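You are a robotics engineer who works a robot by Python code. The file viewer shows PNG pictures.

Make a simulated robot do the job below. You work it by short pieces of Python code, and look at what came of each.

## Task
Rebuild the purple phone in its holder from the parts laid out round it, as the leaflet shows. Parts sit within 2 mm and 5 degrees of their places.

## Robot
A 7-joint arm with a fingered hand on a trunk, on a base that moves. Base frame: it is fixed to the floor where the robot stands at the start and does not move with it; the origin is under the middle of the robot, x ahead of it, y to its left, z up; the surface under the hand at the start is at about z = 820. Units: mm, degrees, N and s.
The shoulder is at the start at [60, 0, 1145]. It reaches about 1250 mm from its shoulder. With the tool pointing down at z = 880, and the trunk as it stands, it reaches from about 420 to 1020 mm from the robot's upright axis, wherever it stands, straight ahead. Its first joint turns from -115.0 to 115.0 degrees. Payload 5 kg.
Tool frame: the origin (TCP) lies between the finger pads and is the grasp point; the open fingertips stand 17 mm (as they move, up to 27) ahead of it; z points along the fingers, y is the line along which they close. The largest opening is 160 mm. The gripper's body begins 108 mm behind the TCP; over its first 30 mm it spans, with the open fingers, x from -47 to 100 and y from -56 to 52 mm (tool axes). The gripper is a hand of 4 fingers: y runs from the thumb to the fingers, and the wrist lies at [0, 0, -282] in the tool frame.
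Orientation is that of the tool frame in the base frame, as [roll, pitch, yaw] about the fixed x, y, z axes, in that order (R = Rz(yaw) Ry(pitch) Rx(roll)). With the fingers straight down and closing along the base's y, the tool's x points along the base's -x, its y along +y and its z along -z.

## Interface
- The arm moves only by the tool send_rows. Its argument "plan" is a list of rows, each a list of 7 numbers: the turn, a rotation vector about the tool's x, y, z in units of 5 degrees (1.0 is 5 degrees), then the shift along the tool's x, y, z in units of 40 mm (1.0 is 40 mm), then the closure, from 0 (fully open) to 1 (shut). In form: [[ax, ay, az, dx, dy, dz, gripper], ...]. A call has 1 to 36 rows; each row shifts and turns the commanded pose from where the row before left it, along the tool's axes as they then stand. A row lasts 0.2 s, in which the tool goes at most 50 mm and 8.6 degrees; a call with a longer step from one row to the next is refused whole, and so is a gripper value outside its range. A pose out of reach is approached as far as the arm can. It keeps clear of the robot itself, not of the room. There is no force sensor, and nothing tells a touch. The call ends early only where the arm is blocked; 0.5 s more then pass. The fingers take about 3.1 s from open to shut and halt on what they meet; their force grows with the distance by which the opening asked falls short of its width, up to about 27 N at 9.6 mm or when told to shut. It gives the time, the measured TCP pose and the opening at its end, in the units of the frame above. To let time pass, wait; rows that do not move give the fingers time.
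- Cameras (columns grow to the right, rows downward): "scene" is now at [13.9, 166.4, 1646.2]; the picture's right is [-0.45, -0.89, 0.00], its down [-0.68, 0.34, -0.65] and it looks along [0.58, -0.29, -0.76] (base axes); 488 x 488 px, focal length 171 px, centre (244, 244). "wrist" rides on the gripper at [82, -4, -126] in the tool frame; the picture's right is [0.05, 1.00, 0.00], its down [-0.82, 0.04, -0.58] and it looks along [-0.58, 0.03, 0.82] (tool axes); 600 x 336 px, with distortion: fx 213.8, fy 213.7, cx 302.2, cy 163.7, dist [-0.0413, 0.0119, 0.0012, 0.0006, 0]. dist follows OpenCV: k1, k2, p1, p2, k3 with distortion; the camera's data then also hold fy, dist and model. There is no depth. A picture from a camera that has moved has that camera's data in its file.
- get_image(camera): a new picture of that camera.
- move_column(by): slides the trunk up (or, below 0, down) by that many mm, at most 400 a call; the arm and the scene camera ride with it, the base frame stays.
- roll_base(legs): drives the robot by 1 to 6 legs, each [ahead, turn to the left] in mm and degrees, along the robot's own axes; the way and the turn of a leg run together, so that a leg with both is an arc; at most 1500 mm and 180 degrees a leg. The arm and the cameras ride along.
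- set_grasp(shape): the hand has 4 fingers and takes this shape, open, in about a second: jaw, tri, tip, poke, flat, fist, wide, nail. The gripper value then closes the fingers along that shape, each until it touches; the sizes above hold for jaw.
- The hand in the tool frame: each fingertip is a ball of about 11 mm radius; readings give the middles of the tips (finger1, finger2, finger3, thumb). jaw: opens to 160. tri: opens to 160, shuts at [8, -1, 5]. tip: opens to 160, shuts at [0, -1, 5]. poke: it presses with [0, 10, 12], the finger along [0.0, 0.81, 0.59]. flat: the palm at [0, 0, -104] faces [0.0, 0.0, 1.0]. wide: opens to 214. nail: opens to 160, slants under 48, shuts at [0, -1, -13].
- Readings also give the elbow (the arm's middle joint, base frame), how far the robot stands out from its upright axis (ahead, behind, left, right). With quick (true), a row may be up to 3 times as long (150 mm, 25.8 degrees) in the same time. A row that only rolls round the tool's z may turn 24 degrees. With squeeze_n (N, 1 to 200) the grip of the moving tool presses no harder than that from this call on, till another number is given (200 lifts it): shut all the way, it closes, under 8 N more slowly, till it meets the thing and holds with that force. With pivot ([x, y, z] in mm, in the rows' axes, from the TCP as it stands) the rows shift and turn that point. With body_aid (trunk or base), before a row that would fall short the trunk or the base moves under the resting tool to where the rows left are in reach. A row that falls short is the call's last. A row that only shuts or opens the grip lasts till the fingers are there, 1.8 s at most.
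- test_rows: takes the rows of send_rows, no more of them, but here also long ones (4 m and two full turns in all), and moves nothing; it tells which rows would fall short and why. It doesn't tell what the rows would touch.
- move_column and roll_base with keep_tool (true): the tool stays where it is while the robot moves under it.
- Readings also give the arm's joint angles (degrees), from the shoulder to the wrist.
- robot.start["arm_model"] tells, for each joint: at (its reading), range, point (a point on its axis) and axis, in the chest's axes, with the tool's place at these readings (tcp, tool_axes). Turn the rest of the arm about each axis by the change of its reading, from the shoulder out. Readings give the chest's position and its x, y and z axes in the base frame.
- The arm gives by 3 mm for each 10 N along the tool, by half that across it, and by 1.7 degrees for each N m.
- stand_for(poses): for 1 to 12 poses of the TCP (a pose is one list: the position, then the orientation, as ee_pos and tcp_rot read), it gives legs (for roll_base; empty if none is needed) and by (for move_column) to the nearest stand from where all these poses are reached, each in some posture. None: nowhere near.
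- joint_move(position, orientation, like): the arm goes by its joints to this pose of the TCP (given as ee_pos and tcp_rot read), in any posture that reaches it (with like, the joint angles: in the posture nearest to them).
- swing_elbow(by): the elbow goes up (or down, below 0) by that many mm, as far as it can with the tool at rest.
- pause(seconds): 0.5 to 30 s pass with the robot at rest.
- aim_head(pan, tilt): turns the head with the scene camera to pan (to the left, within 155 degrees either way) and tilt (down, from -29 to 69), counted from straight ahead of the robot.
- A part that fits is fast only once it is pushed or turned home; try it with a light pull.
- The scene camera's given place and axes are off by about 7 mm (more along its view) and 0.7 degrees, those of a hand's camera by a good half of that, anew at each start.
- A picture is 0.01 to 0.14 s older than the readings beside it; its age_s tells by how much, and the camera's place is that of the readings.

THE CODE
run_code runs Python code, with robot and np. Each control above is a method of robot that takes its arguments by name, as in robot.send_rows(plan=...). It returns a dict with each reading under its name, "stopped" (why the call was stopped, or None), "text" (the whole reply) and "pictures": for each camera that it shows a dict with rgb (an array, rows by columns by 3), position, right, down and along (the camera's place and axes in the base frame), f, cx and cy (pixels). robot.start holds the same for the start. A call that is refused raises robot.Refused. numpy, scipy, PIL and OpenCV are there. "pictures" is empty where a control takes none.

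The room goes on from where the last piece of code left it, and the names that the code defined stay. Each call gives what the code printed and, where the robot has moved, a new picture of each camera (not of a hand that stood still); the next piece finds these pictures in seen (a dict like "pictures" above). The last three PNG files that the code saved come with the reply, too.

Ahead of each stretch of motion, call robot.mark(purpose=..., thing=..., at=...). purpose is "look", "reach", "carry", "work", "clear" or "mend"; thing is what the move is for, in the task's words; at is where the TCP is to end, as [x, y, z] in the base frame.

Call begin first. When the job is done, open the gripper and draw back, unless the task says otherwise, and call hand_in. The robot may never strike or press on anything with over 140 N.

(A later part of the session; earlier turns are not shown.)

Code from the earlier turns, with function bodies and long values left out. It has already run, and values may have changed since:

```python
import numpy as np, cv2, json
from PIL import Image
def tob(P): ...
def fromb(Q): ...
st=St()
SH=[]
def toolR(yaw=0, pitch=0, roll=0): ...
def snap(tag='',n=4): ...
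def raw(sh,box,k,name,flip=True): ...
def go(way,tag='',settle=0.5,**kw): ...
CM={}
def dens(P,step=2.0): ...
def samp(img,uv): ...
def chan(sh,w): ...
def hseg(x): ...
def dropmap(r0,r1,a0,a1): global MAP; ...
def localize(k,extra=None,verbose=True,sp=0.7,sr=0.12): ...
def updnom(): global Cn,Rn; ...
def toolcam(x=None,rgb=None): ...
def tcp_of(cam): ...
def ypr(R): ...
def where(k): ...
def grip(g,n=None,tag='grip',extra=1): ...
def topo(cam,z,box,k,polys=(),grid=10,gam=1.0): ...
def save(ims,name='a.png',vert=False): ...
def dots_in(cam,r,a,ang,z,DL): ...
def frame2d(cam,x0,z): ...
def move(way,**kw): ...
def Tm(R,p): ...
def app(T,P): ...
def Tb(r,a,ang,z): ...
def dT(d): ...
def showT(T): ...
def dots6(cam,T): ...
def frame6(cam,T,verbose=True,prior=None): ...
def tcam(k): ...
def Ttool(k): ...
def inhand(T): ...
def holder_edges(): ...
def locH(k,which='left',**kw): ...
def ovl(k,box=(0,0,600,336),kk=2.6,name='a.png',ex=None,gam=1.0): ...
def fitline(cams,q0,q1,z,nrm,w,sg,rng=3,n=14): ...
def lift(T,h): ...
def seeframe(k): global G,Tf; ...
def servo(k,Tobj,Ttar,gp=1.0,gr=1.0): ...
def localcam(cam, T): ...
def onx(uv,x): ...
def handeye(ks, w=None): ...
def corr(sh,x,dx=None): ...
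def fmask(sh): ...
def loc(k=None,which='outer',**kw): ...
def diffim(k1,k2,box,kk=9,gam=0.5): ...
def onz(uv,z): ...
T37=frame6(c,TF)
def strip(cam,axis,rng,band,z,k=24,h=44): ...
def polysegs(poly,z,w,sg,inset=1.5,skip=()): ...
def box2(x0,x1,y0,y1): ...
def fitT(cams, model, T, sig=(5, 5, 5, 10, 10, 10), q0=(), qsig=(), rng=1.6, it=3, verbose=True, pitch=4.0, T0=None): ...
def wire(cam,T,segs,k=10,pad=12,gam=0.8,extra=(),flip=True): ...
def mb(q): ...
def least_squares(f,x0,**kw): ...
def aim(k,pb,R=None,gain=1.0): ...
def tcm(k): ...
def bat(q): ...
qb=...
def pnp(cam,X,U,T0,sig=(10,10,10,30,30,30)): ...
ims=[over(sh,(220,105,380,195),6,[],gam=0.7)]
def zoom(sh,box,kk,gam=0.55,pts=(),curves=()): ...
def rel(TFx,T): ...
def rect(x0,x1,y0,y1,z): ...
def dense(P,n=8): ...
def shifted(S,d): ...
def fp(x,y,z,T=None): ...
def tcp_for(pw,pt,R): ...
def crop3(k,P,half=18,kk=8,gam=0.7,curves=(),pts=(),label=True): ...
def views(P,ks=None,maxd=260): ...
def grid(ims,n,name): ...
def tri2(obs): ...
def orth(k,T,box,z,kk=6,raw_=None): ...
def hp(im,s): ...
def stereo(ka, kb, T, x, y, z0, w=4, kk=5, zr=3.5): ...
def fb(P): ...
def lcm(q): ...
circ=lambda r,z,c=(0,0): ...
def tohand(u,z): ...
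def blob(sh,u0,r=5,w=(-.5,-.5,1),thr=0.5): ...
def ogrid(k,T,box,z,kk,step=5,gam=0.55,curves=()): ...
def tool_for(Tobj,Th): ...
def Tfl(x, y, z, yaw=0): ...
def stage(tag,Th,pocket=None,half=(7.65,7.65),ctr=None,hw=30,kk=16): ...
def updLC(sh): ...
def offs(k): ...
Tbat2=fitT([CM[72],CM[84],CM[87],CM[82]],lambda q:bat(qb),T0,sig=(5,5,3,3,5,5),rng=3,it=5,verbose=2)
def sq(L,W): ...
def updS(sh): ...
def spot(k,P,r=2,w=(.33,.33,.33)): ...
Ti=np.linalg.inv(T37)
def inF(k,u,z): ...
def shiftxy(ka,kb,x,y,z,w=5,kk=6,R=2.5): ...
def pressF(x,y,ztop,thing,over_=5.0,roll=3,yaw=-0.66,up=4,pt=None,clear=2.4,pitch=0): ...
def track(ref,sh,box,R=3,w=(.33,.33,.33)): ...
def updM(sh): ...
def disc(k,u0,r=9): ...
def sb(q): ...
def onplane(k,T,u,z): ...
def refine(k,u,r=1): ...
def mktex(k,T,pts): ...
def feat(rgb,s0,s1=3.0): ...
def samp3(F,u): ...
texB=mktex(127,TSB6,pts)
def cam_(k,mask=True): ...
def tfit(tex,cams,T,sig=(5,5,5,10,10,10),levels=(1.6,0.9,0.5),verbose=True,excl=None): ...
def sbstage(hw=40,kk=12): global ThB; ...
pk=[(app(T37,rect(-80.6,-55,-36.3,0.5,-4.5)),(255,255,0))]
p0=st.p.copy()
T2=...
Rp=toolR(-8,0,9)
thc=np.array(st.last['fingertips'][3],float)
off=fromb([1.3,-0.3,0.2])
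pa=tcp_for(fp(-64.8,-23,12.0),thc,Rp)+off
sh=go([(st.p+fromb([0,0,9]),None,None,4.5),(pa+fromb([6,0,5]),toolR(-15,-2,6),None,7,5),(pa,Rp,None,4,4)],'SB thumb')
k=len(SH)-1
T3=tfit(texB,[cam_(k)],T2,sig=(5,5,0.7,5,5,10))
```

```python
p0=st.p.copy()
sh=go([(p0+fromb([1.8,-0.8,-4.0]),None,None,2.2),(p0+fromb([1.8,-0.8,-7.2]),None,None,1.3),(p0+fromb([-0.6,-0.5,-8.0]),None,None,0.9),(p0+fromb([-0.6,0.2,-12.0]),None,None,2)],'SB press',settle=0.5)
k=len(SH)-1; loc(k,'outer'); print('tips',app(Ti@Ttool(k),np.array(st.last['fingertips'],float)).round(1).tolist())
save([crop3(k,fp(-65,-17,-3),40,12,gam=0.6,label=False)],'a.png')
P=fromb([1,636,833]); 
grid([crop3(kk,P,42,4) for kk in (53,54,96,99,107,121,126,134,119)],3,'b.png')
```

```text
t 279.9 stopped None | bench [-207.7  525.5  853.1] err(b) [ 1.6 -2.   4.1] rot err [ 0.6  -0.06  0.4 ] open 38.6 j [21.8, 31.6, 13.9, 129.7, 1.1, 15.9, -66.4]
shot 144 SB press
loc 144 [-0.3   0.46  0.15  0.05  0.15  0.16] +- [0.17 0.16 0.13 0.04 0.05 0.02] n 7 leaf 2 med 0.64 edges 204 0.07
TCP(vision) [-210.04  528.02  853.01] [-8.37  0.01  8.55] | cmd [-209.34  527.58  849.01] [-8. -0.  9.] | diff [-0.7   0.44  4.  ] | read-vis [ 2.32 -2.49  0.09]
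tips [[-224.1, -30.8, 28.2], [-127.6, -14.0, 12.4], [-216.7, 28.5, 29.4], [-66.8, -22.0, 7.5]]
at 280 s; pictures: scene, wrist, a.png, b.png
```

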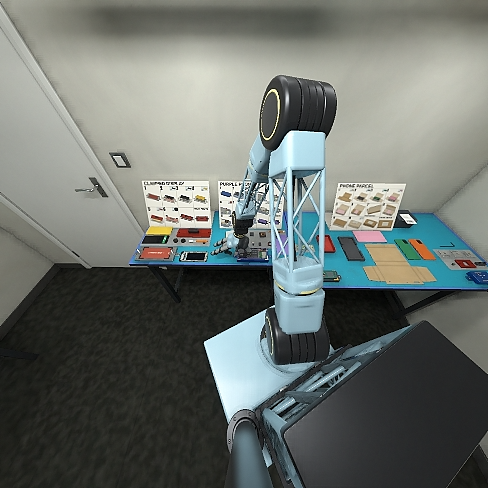

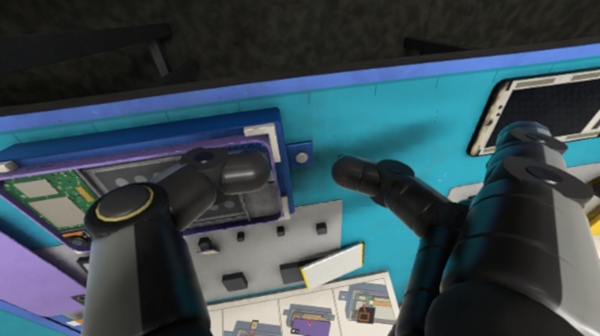

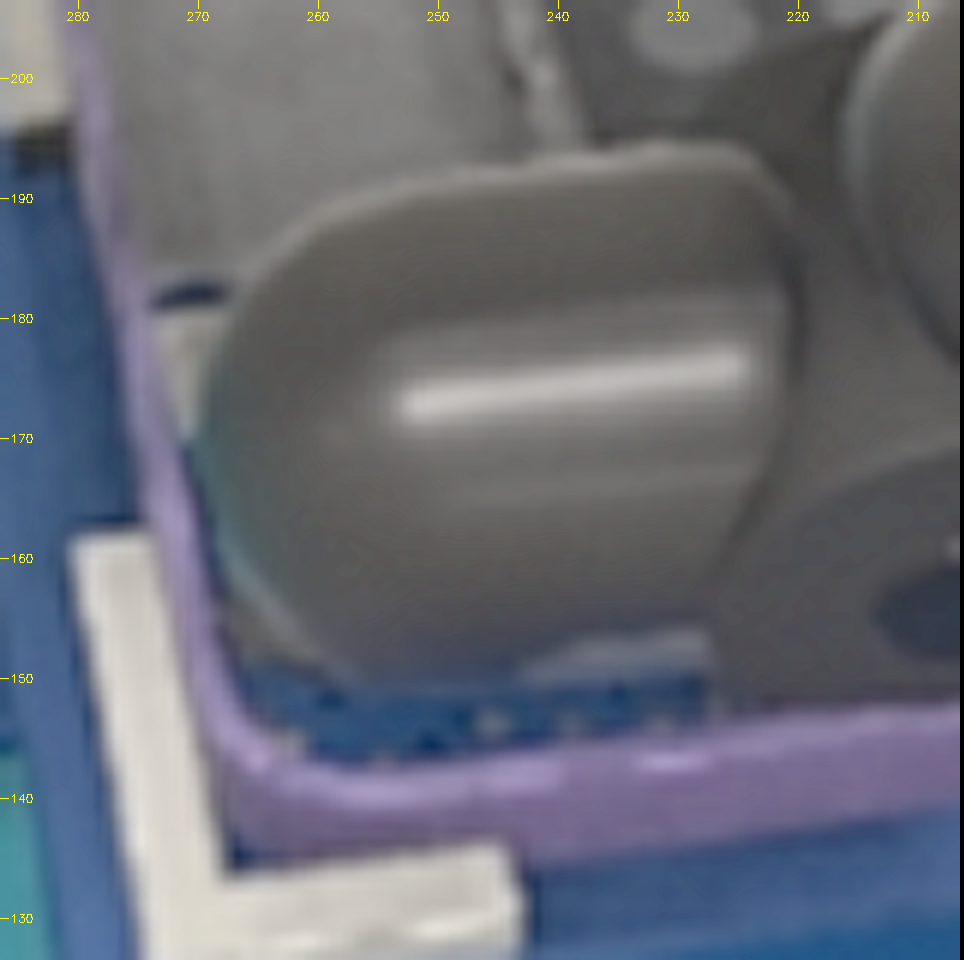

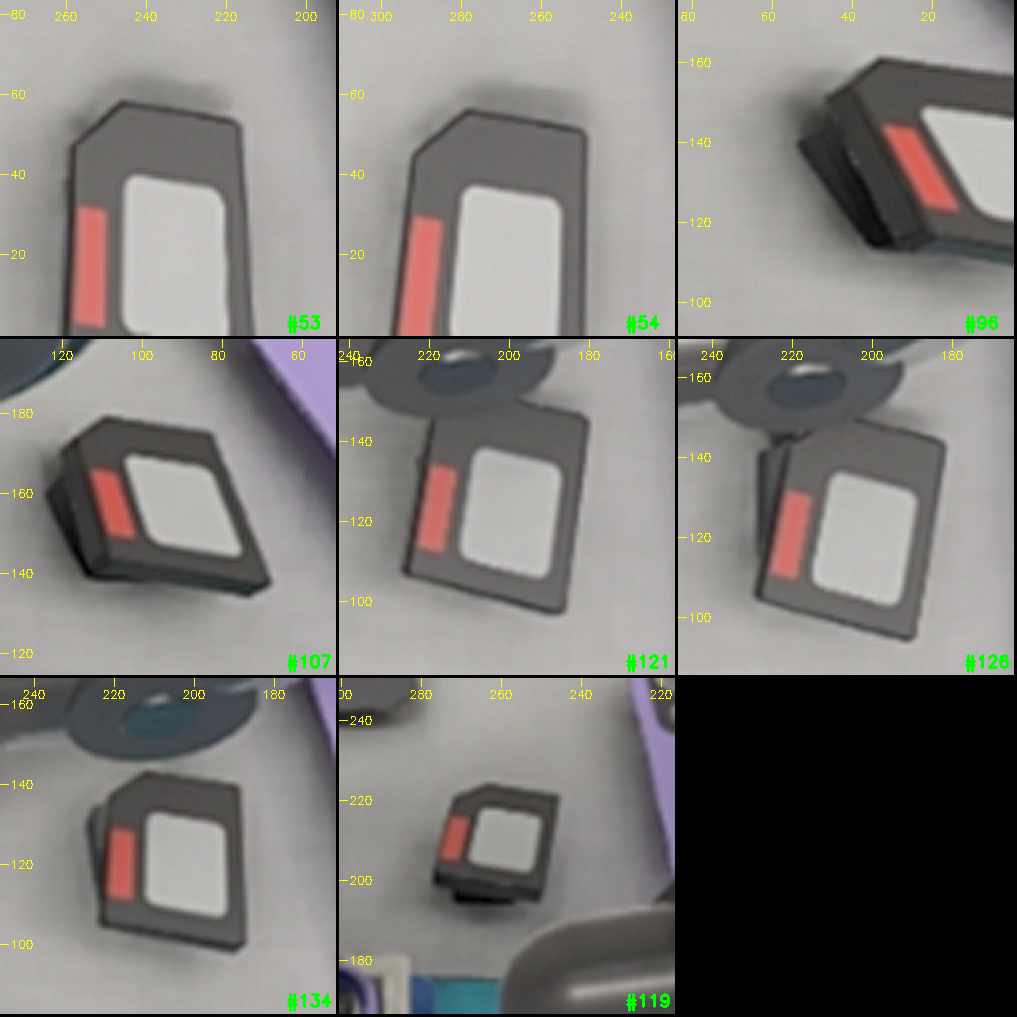

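```python
O={'NL':{121:(226.5,107.5),126:(229.5,105),134:(223.5,105.5),107:(108,143.5)},'NR':{121:(186,97),126:(189.5,94.5),134:(187,99),107:(68,138)},
'FR':{121:(180,145.5),126:(181.5,143.5),134:(188.5,139.7),53:(216,53),54:(249,51.3),107:(82,175)},'CF':{134:(212,143),53:(246,58.3),54:(278,56),107:(108,179),96:(33,161)},'CL':{134:(221.5,137),53:(258.5,47),54:(292,44.5)},
'NLb':{107:(113,139.5),96:(27,113)}}
XK={}
for nm,o in O.items():
    XK[nm],res=tri2(o); print(nm,tob(XK[nm]).round(2),res)
GW=(.33,.33,.33)
def spk(q):
    L,W,c,g0,g1,g2,g3,r0,r1,r2,r3=q
    return polysegs(box2(g0,g1,g2,g3),0.1,GW,-1,inset=2.5)+polysegs(box2(r0,r1,r2,r3),0.1,(1,-.5,-.5),-1,inset=0.7)+polysegs([[-L/2,-W/2],[L/2,-W/2],[L/2,W/2],[-L/2+c,W/2],[-L/2,W/2-c]],0,GW,1,skip=(0,4),inset=1.5)
ctr=(XK['NL']+XK['FR'])/2; T0=Tb(*tob(ctr)[:2],-12,tob(ctr)[2])
TK,qk=fitT([CM[kk] for kk in (53,54,107,121,126,134,119)],spk,T0,sig=(3,3,3,3,3,5),q0=(24,33,6,-4.7,9.3,-12,7,-11,-7,-11.5,3),qsig=(1,1,2,2,2,2,2,2,2,2,2),rng=2,it=5,pitch=2.5)
print(showT(TK)); print([app(np.linalg.inv(TK),XK[n_]).round(1).tolist() for n_ in XK])
cur=[(app(TK,np.array([s[0],s[1]])),(255,0,255)) for s in spk(qk)]+[(app(TK,rect(-qk[0]/2,qk[0]/2,-qk[1]/2,qk[1]/2,-4)),(0,255,0))]
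grid([crop3(kk,TK[:3,3],36,6,curves=cur,gam=0.5) for kk in (107,126,134,119)],2,'b.png')
```

```text
NL [-14.59 622.11 834.29] {121: [-2.5, -3.4], 126: [1.6, 2.8], 134: [2.0, 2.9], 107: [-1.8, -2.4]}
NR [  9.63 617.29 834.66] {121: [-2.3, -2.7], 126: [2.3, 3.3], 134: [2.4, 3.2], 107: [-4.2, -3.5]}
FR [ 16.04 648.7  834.82] {121: [-1.4, -1.9], 126: [2.5, 3.5], 134: [2.6, 2.0], 53: [-1.4, -1.0], 54: [-2.0, -1.4], 107: [-1.5, -1.6]}
CF [ -0.99 653.2  834.15] {134: [2.6, 2.9], 53: [-1.5, -0.5], 54: [-1.0, -0.0], 107: [-0.1, -1.3], 96: [-1.1, -1.8]}
CL [ -8.76 647.86 830.46] {134: [2.8, 0.7], 53: [-1.5, -0.9], 54: [-2.2, -0.3]}
NLb [-17.59 622.26 832.48] {107: [-0.3, 0.5], 96: [0.3, -0.5]}
fitT n 274 med 0.16 sd [0.41 0.45 0.06 0.36 0.43 0.22] q [ 24.22  33.01   6.27  -5.43   8.65 -10.89   6.84 -11.67  -7.69 -11.06   1.78] 
pos [ -0.17 636.09 835.49] yaw -12.51 tiltY 1.08 tiltX 0.99
[[-11.0, -16.8, -1.1], [13.7, -16.2, -0.3], [13.1, 15.8, -0.7], [-4.5, 16.5, -1.7], [-10.8, 9.5, -5.4], [-13.9, -17.3, -3.0]]
at 280 s; pictures: b.png
```

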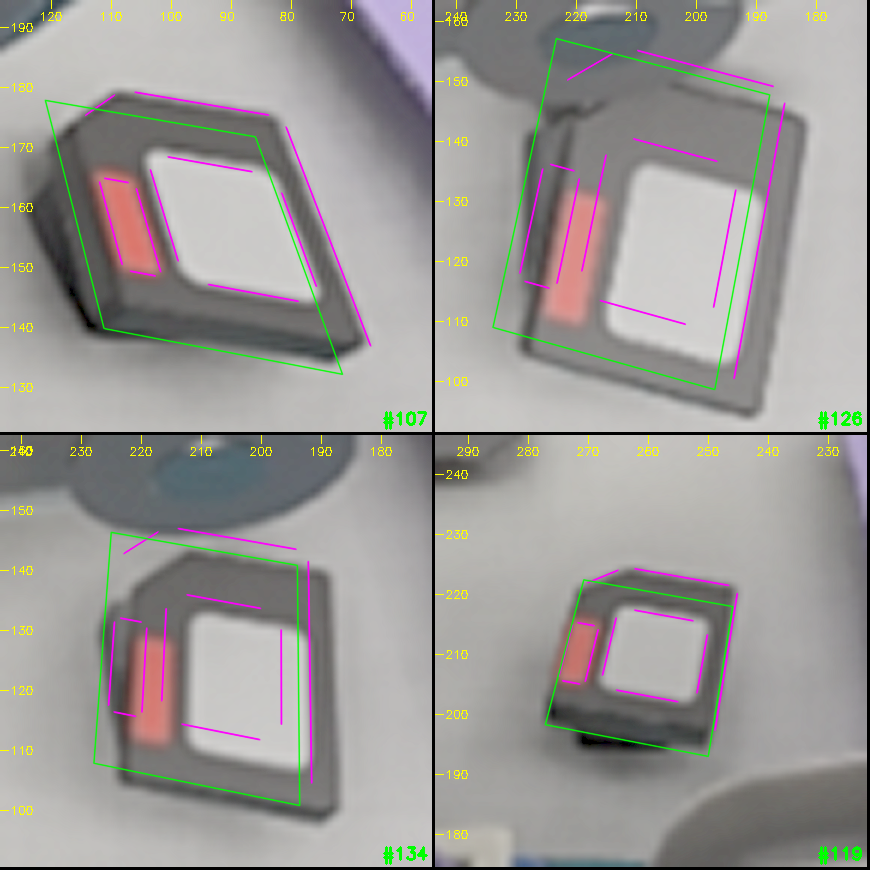

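```python
import inspect
print(qk, qb); showT(TK); showT(Tbat2)
```

```text
[ 24.21747316  33.00712685   6.26911782  -5.43088282   8.65072565 -10.89204568   6.83998367 -11.67441668  -7.687966   -11.06377036   1.77502896] [ 84.00205663  59.95962767 -38.34897667  38.15795342]
at 280 s; pictures: none, as the robot has not moved
```

```python
p1=st.p+fromb([0,0,14]); p2=st.p+fromb([22,0,36])
robot.mark(purpose='clear',thing='blue sub-board',at=[float(v) for v in p2])
sh=go([(p1,None,None,5),(p2,toolR(-4,0,4),None,10)],'lift off sub-board',settle=0.5)
k=loc(None,'outer')
TB=tfit(texB,[cam_(k)],Tfl(-67.5,-17.9,-6.2)); print(rel(T37,TB))
Image.fromarray(ogrid(k,T37,(-86,-44,-42,42),-6,11)).save('a.png')
raw(SH[k],(0,0,600,336),2,'b.png');
```

```text
t 282.1 stopped None | bench [-187.   527.   884.7] err(b) [ 0.3 -0.6 -0.3] rot err [-0.1  -0.11  0.09] open 39.0 j [19.3, 27.4, 10.9, 129.1, -3.2, 22.4, -66.1]
shot 145 lift off sub-board
loc 145 [ 0.56  0.38  0.9  -0.02 -0.01  0.13] +- [0.2  0.17 0.13 0.04 0.05 0.02] n 12 leaf 5 med 0.38 edges 223 0.09
TCP(vision) [-190.12  528.97  885.71] [-4.25  0.11  4.14] | cmd [-187.34  527.58  885.01] [-4. -0.  4.] | diff [-2.78  1.39  0.7 ] | read-vis [ 3.11 -1.94 -1.01]
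tfit n [1293] ncc 0.864 sd [0.08 0.57 1.11 1.07 1.21 0.35]
in frame: [-66.8  -16.81  -8.92] ang [ 0.4  -2.35  1.92]
at 282 s; pictures: scene, wrist, a.png, b.png
```

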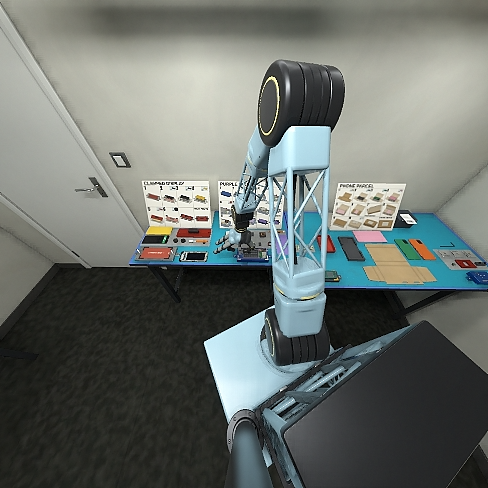

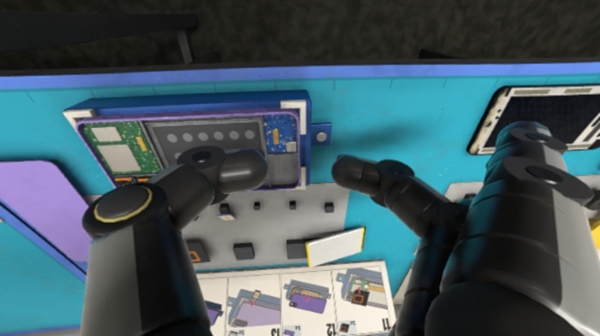

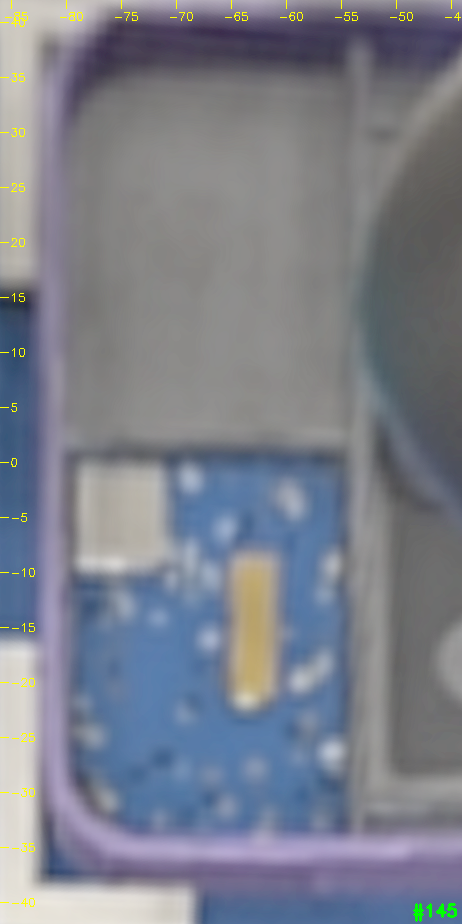

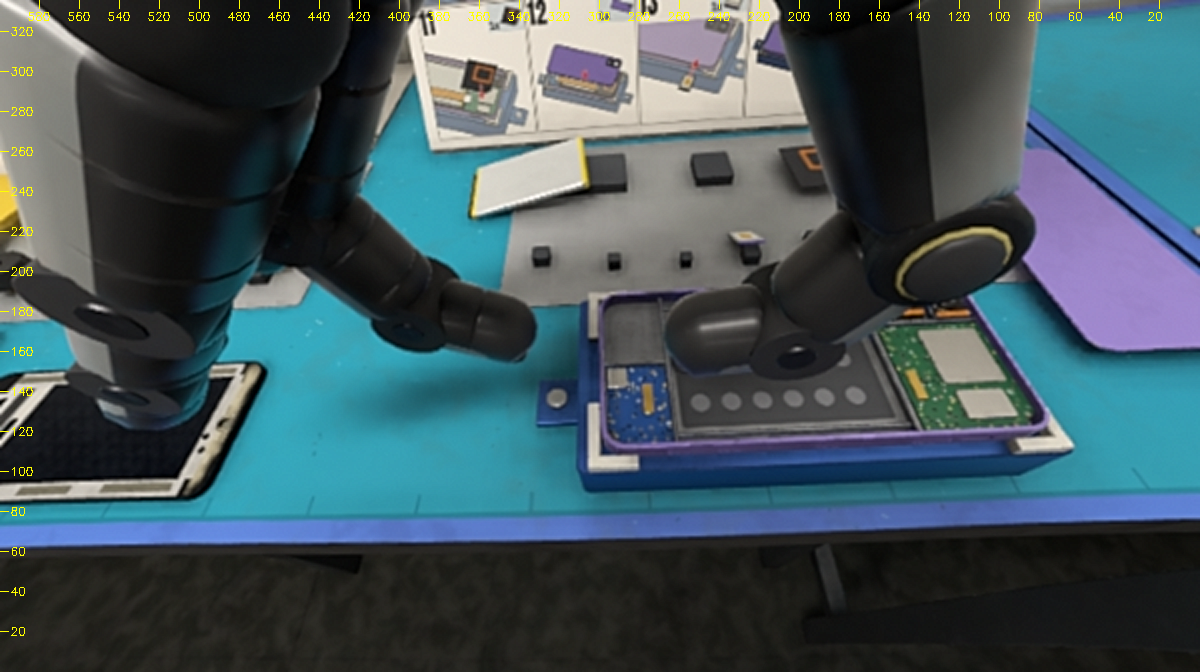

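```python
TB=tfit(texB,[cam_(145)],Tfl(-67.5,-17.9,-6.2),sig=(5,5,0.3,1,1,10)); print(rel(T37,TB))
print(showT(TK)); print(views(TK[:3,3],range(118,146),300))
ims=[]
for k,_,_ in views(TK[:3,3],range(118,146),300):
    ims.append(crop3(k,TK[:3,3],26,6,curves=[(app(TK,rect(-12.1,12.1,-16.5,16.5,0)),(255,0,255))]))
grid(ims[:12],4,'a.png')
```

```text
tfit n [1293] ncc 0.859 sd [0.05 0.15 0.29 0.52 0.74 0.31]
in frame: [-66.98 -18.1   -6.33] ang [ 0.58 -0.82 -0.13]
pos [ -0.17 636.09 835.49] yaw -12.51 tiltY 1.08 tiltX 0.99
Traceback (most recent call last):
  File "code184", line 2, in <module>
    print(showT(TK)); print(views(TK[:3,3],range(118,146),300))
                            ~~~~~^^^^^^^^^^^^^^^^^^^^^^^^^^^^^
  File "code104", line 14, in views
    c=CM[k]; d=P-c['position'];
      ~~^^^
KeyError: 123
at 282 s; pictures: none, as the robot has not moved
```

```python
ks=[k for k in range(112,146) if k in CM]
V=views(TK[:3,3],ks,300); print(V)
ims=[]
for k,_,_ in V:
    ims.append(crop3(k,TK[:3,3],26,6,curves=[(app(TK,rect(-12.1,12.1,-16.5,16.5,0)),(255,0,255))]))
grid(ims[:12],4,'a.png')
```

```text
[(118, 197, [-32, 490, 975]), (119, 193, [-31, 487, 969]), (121, 135, [-53, 614, 977]), (122, 122, [-52, 610, 961]), (124, 122, [-52, 610, 962]), (125, 130, [-52, 612, 971]), (126, 135, [-51, 624, 976]), (127, 126, [-50, 620, 966]), (128, 125, [-51, 619, 965]), (130, 125, [-51, 619, 965]), (131, 128, [-51, 621, 968]), (132, 126, [-50, 617, 966]), (133, 128, [-49, 610, 968]), (134, 159, [-55, 567, 988])]
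at 282 s; pictures: a.png
```

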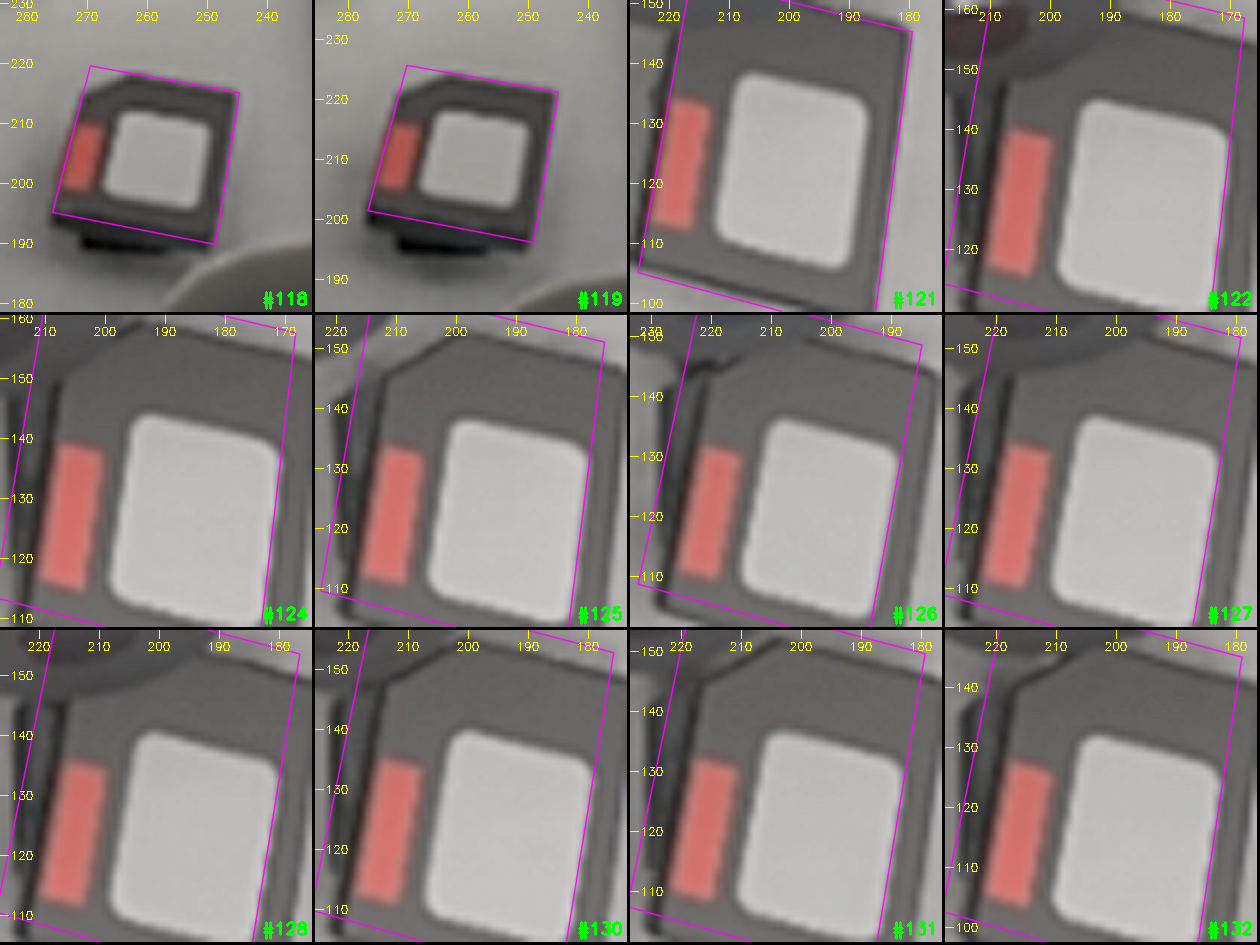

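```python
T0=Tb(2.3,634.5,-13,835.2)
cams=[cam_(k) for k in (125,126,131,133,134)]
TK2=fitT(cams,lambda q:spk(qk),T0,sig=(5,5,3,5,5,10),rng=3,it=4,pitch=2.5); print(showT(TK2))
ims=[crop3(k,TK2[:3,3],40,5,curves=[(app(TK2,rect(-12.1,12.1,-16.5,16.5,0)),(255,0,255))]) for k in (121,126,133,134)]
grid(ims,2,'a.png')
print(st.last['fingertips'],st.last['opening'],st.g)
```

```text
fitT n 235 med 0.09 sd [0.08 0.07 0.23 0.4  0.32 0.17] q [] 
pos [  2.02 632.87 836.71] yaw -11.57 tiltY 2.08 tiltX 1.32
[[29.6, 124.7, -13.4], [0.1, 30.0, -11.5], [-30.1, 125.5, -14.5], [-0.7, -33.5, -14.8]] 39.0 0.755
at 282 s; pictures: a.png
```

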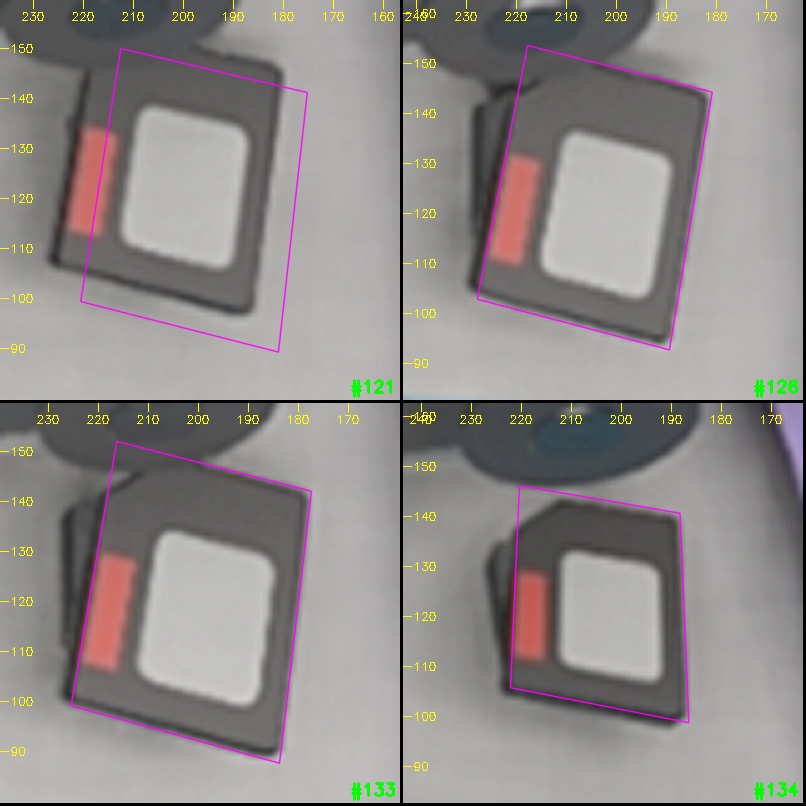

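```python
Rk=toolR(-11.8,0,3.5)
off=fromb([1.8,-0.7,0])-fromb([0,0,0])
ph=fromb([2.0,633.2,846])+off
robot.mark(purpose='reach',thing='speaker',at=[float(v) for v in fromb([2,633.2,831.7])])
sh=go([(fromb([-40,610,882]),toolR(-10,0,3.5),0.79,32),(fromb([0,631,862])+off,Rk,0.8,20),(ph,Rk,0.8,8)],'hover speaker',settle=0.5)
k=loc(None,'outer')
print(st.last['fingertips'])
TK3=fitT([cam_(k)],lambda q:spk(qk),Tb(2.0,633,-11.8,835.3),sig=(5,5,3,2,2,10),rng=3,it=4,pitch=2.5); print(showT(TK3))
save([crop3(k,TK3[:3,3],45,9,curves=[(app(TK3,rect(-12.1,12.1,-16.5,16.5,0)),(255,0,255))])],'a.png')
raw(SH[k],(0,0,600,336),2,'b.png');
```

```text
t 285.4 stopped None | bench [  5.1 631.6 847.1] err(b) [ 1.3 -0.9  1.1] rot err [ 0.3   0.01 -0.2 ] open 32.5 j [37.9, 36.8, 8.1, 117.0, -3.5, 26.1, -80.1]
shot 146 hover speaker
loc 146 [-0.52  0.33  0.04  0.14 -0.09  0.09] +- [0.18 0.28 0.23 0.07 0.06 0.03] n 14 leaf 4 med 0.41 edges 73 0.1
TCP(vision) [  2.39 632.31 846.74] [-11.77  -0.18   3.32] | cmd [  3.8 632.5 846. ] [-11.8  -0.    3.5] | diff [-1.41 -0.19  0.74] | read-vis [ 2.71 -0.67  0.36]
[[30.0, 123.4, -14.9], [-0.7, 27.1, -11.3], [-29.4, 124.0, -15.4], [-0.1, -28.8, -13.8]]
fitT n 47 med 0.09 sd [0.04 0.28 0.44 0.68 1.04 0.31] q [] 
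pos [  2.33 632.85 835.66] yaw -12.31 tiltY -0.13 tiltX 1.26
at 285 s; pictures: scene, wrist, a.png, b.png
```

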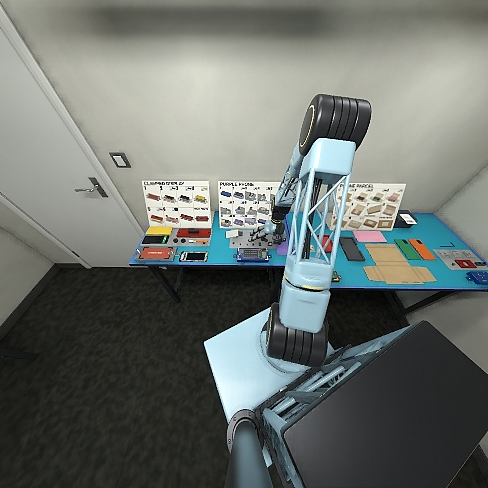

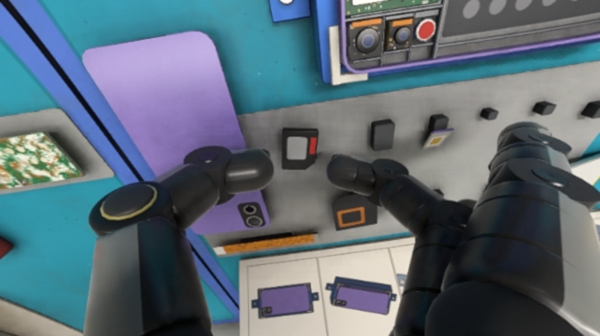

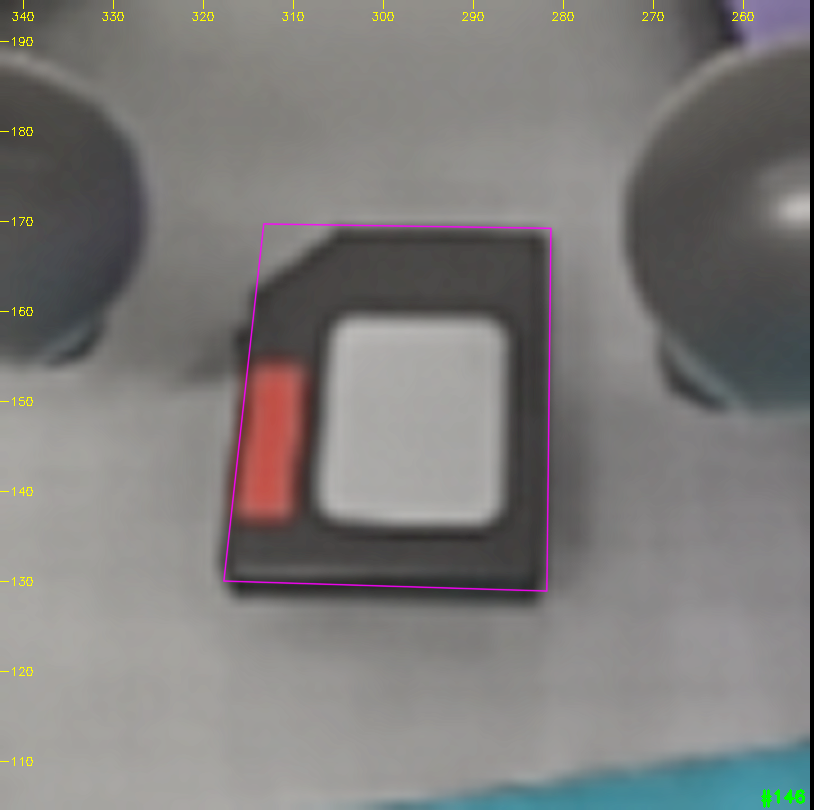

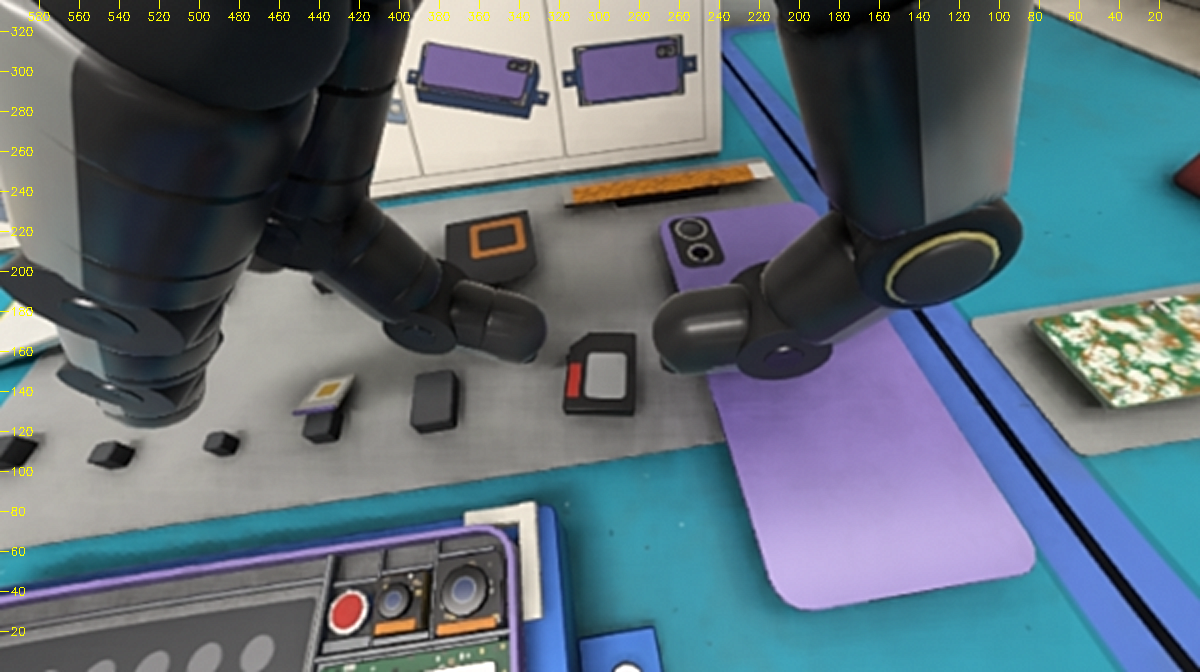

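```python
P=fromb([-103,643,832]); ks=[k for k in range(100,147) if k in CM]
V=views(P,ks,230); print(V)
sel=[k for k,_,_ in V][-14:]
grid([crop3(k,P,26,6) for k in sel][-12:],4,'a.png')
```

```text
[(102, 210, [-48, 488, 976]), (104, 210, [-48, 488, 976]), (105, 207, [-67, 489, 975]), (106, 216, [-83, 500, 995]), (113, 215, [-63, 486, 983]), (114, 210, [-65, 487, 978]), (115, 209, [-64, 487, 977]), (117, 209, [-64, 487, 976]), (118, 207, [-32, 490, 975]), (119, 204, [-31, 487, 969]), (121, 150, [-53, 614, 977]), (122, 137, [-52, 610, 961]), (124, 138, [-52, 610, 962]), (125, 146, [-52, 612, 971]), (126, 148, [-51, 624, 976]), (127, 138, [-50, 620, 966]), (128, 137, [-51, 619, 965]), (130, 138, [-51, 619, 965]), (131, 140, [-51, 621, 968]), (132, 139, [-50, 617, 966]), (133, 143, [-49, 610, 968]), (134, 175, [-55, 567, 988]), (146, 157, [-5, 553, 966])]
at 285 s; pictures: a.png
```

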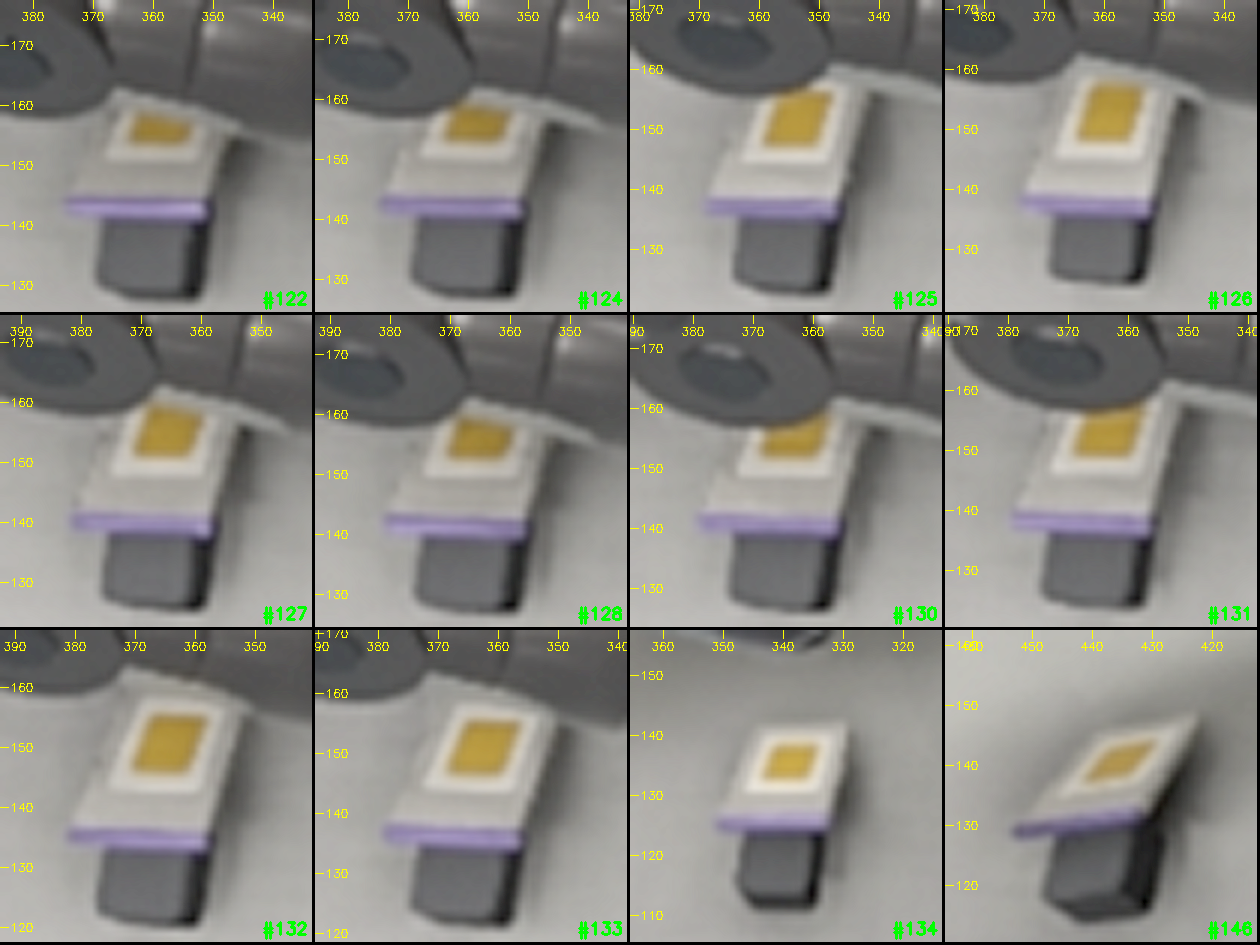

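```python
for nm,o in dict(L={134:(351,125),146:(453,128.7),133:(379,137),126:(373.5,138)},R={134:(332.5,125),146:(431,131.5),133:(356.5,136),126:(352,136.7)},FR={134:(329,142.5),146:(422,148.5),133:(350.5,157)},chip={134:(339,135.3),146:(435,140.5),133:(362.7,151),126:(359,152.5)}).items():
    P_,res=tri2(o); print(nm,tob(P_).round(1),res)
Rk=toolR(-12.2,0,4)
for sq,(y,z) in {1.5:(117,-9),2.0:(115,-7),2.5:(113,-5)}.items():
    print(sq,tob(fromb([2.4,633,831.5])+Rk@np.array([30,y,z])).round(1))
```

```text
L [-110.4  636.3  833.4] {134: [-0.0, 0.2], 146: [-0.2, -0.1], 133: [-0.3, -0.2], 126: [0.4, -0.0]}
R [-95.6 636.8 831.9] {134: [-0.1, 0.0], 146: [0.3, -0.1], 133: [-0.4, -0.5], 126: [0.2, 0.5]}
FR [-95.2 654.3 827.1] {134: [-0.4, -1.1], 146: [1.3, -0.2], 133: [-0.8, 1.4]}
chip [-103.3  648.1  827.7] {134: [-0.2, -0.0], 146: [0.3, -0.1], 133: [-0.2, -0.1], 126: [0.2, 0.3]}
1.5 [-117.4  628.2  848.6]
2.0 [-115.6  627.8  846.5]
2.5 [-113.8  627.4  844.4]
at 285 s; pictures: none, as the robot has not moved
```

```python
pc,Rc=aim(146,[2.35,633.0,831.6],toolR(-12.2,0,3.3))
robot.mark(purpose='reach',thing='speaker',at=[float(v) for v in pc])
sh=go([(pc,Rc,None,4)],'down at speaker',settle=0.5)
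k=loc(None,'outer')
TK3=fitT([cam_(k)],lambda q:spk(qk),TK3,sig=(5,5,3,2,2,10),rng=2,it=3,pitch=2.5); print(showT(TK3)); print(inhand(np.linalg.inv(Ttool(k))@TK3))
save([crop3(k,TK3[:3,3],45,9,curves=[(app(TK3,rect(-12.1,12.1,-16.5,16.5,0)),(255,0,255))])],'a.png')
```

```text
t 287.0 stopped None | bench [  5.  631.9 830.8] err(b) [ 1.2 -1.3 -0.1] rot err [ 0.18  0.18 -0.12] open 32.5 j [37.7, 38.4, 7.8, 116.8, -3.6, 24.7, -79.7]
shot 147 down at speaker
loc 147 [ 0.26  0.39  0.8   0.19 -0.2   0.12] +- [0.16 0.22 0.2  0.06 0.06 0.03] n 14 leaf 3 med 0.26 edges 68 0.09
TCP(vision) [  3.49 633.01 831.49] [-12.27  -0.18   3.28] | cmd [  3.76 633.19 830.86] [-12.23   0.18   3.48] | diff [-0.27 -0.18  0.63] | read-vis [ 1.48 -1.1  -0.69]
fitT n 47 med 0.09 sd [0.04 0.24 0.36 0.54 0.92 0.27] q [] 
pos [  2.36 632.63 835.95] yaw -12.40 tiltY 0.68 tiltX 1.31
in tool: pos [ 0.63  1.28 -4.39] ang [-90.12  -2.6    1.5 ]
at 287 s; pictures: scene, wrist, a.png
```

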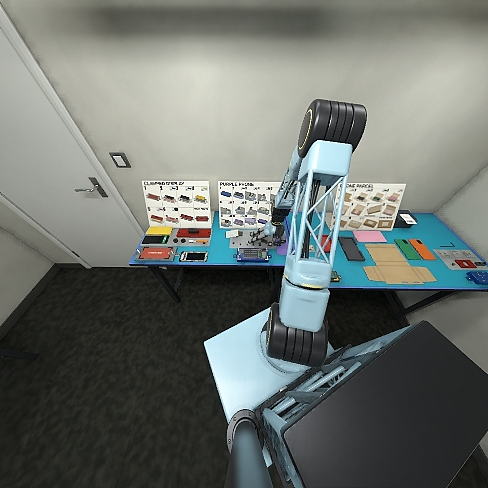

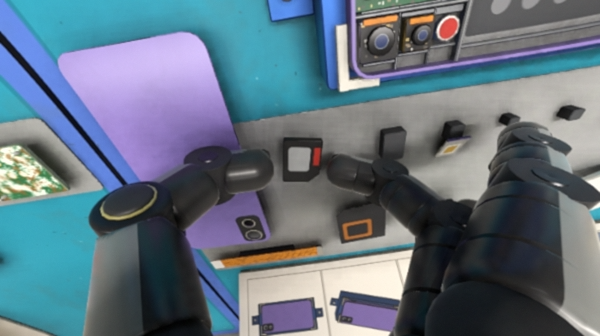

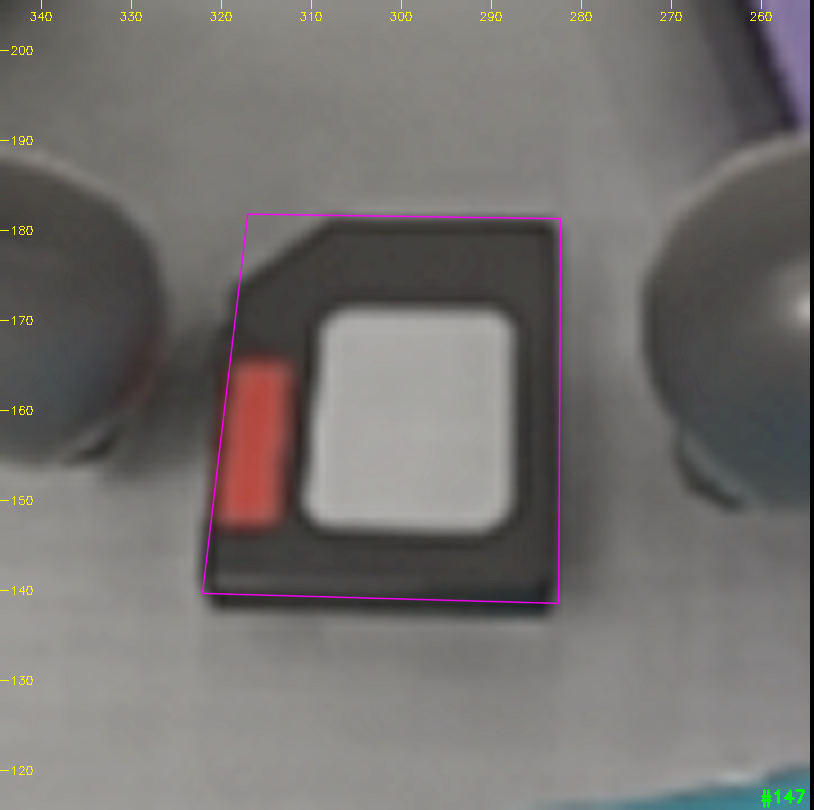

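```python
sh=grip(1.0,2.5,'pinch speaker',1)
r=robot.pause(seconds=0.6); st.last=r; print(r['opening'],r['fingertips'])
robot.mark(purpose='carry',thing='speaker',at=[float(v) for v in fp(-67.8,19,0.6)])
sh=go([(st.p+fromb([0,0,6]),None,None,3),(st.p+fromb([0,0,22]),None,None,8)],'lift speaker',settle=0.5)
k=loc(None,'outer'); print(st.last['fingertips'])
Th0=np.linalg.inv(Ttool(147))@TK3
ThK=fitT([tcm(k)],lambda q:spk(qk),Th0,sig=(5,5,3,8,8,10),rng=3,it=4,pitch=2.5); print(inhand(ThK))
save([crop3(k,(Ttool(k)@ThK)[:3,3],45,9,curves=[(app(Ttool(k)@ThK,rect(-12.1,12.1,-16.5,16.5,0)),(255,0,255))])],'a.png')
```

```text
t 288.5 stopped None | bench [  5.  631.8 831.1] err(b) [ 1.3 -1.4  0.2] rot err [ 0.18  0.18 -0.12] open 15.2 j [37.7, 38.4, 7.8, 116.8, -3.6, 24.7, -79.7]
tips [[28.9, 115.7, -8.2], [0.0, 17.4, -10.9], [-30.1, 117.1, -8.6], [0.1, -24.3, -13.6]]
shot 148 pinch speaker
15.1 [[29.7, 113.4, -6.0], [0.0, 17.4, -10.9], [-30.4, 112.8, -5.3], [0.1, -24.3, -13.6]]
t 290.7 stopped None | bench [  5.4 632.9 853.4] err(b) [ 1.6 -0.3  0.5] rot err [ 0.18  0.18 -0.12] open 14.8 j [38.1, 36.2, 8.3, 116.9, -3.4, 26.9, -79.7]
shot 149 lift speaker
loc 149 [-0.24 -0.69 -0.54  0.22  0.04  0.22] +- [0.15 0.29 0.22 0.07 0.05 0.03] n 8 leaf 4 med 0.52 edges 74 0.07
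TCP(vision) [  3.6  633.17 853.85] [-12.24  -0.18   3.39] | cmd [  3.76 633.19 852.86] [-12.23   0.18   3.48] | diff [-0.16 -0.02  0.99] | read-vis [ 1.77 -0.28 -0.45]
[[29.7, 113.4, -6.0], [0.0, 17.4, -10.9], [-29.9, 112.0, -5.5], [0.1, -24.3, -13.6]]
fitT n 25 med 0.06 sd [0.11 0.42 0.65 0.63 1.89 0.84] q [] 
in tool: pos [ 0.27 -1.78 -3.39] ang [-89.84  -3.15   1.11]
at 291 s; pictures: scene, wrist, a.png
```

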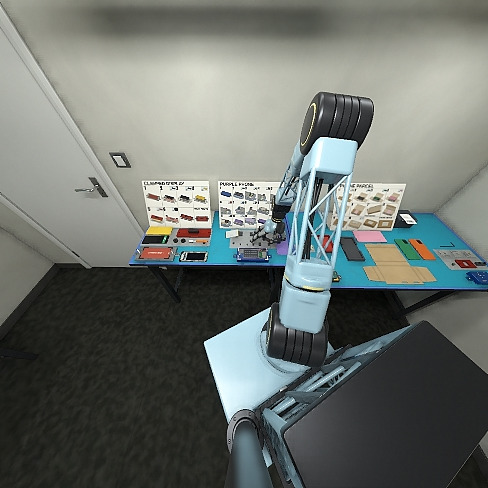

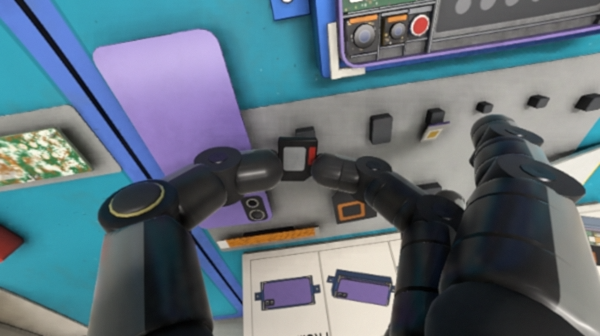

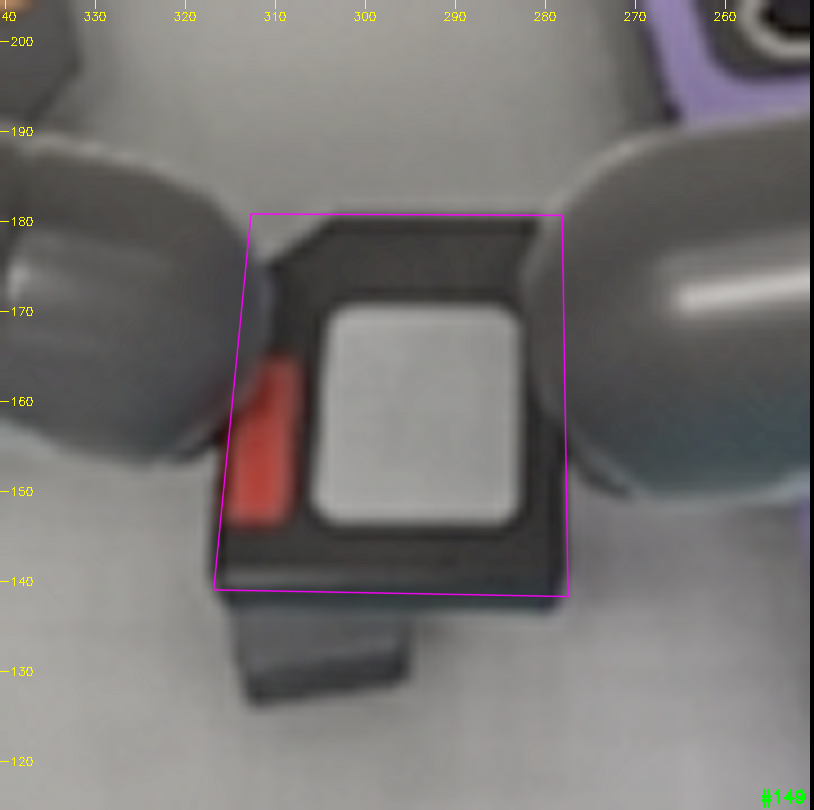

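```python
ThK2=ThK.copy(); ThK2[:3,3]+=np.array([-0.4,0,0.6])
Tt=tool_for(Tfl(-67.5,18.8,10.5),ThK2); print(tob(Tt[:3,3]))
off=fromb([1.5,-0.7,-0.6])-fromb([0,0,0])
Rc=Tt[:3,:3]@Ttool(149)[:3,:3].T@SH[149]['cR']
pt=Tt[:3,3]+off
sh=go([(fromb([-40,622,876]),toolR(-9,0,3.4),None,22),(pt+fromb([14,6,10]),Rc,None,26),(pt,Rc,None,8)],'speaker over pocket',settle=0.5)
k=stage('',ThK2,(-80.6,-55,1.7,36.3,-4.5),(12.1,16.5),hw=42,kk=11)
ThK=fitT([tcm(k)],lambda q:spk(qk),ThK,sig=(5,5,3,8,8,10),rng=3,it=4,pitch=2.5); print(inhand(ThK))
```

```text
[-179.17365817  563.9360608   864.16086439]
t 294.0 stopped None | bench [-176.3  561.1  862.5] err(b) [ 1.4 -2.1 -1.1] rot err [ 0.04 -0.06 -0.05] open 14.8 j [20.9, 32.3, 10.7, 123.9, -6.0, 24.2, -69.0]
shot 150 speaker over pocket
loc 150 [ 0.99 -0.23  0.56  0.1   0.03  0.2 ] +- [0.13 0.12 0.07 0.03 0.03 0.02] n 5 leaf 3 med 0.21 edges 195 0.05
TCP(vision) [-178.58  563.69  863.47] [-0.91 -0.81  3.24] | cmd [-177.67  563.24  863.56] [-0.85 -0.76  3.24] | diff [-0.9   0.46 -0.09] | read-vis [ 2.29 -2.6  -0.97]
[[29.7, 113.4, -6.0], [0.0, 17.4, -10.9], [-29.9, 112.0, -5.5], [0.1, -24.3, -13.6]] 14.8
in frame: [-66.89  18.55   9.81] ang [-0.05 -0.02  0.2 ]
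tcp [-68.82  18.38   7.13]
fitT n 26 med 0.07 sd [0.1  0.4  0.61 0.59 1.69 0.8 ] q [] 
in tool: pos [ 0.35 -1.71 -3.5 ] ang [-89.12  -2.     0.92]
at 294 s; pictures: scene, wrist, a.png
```

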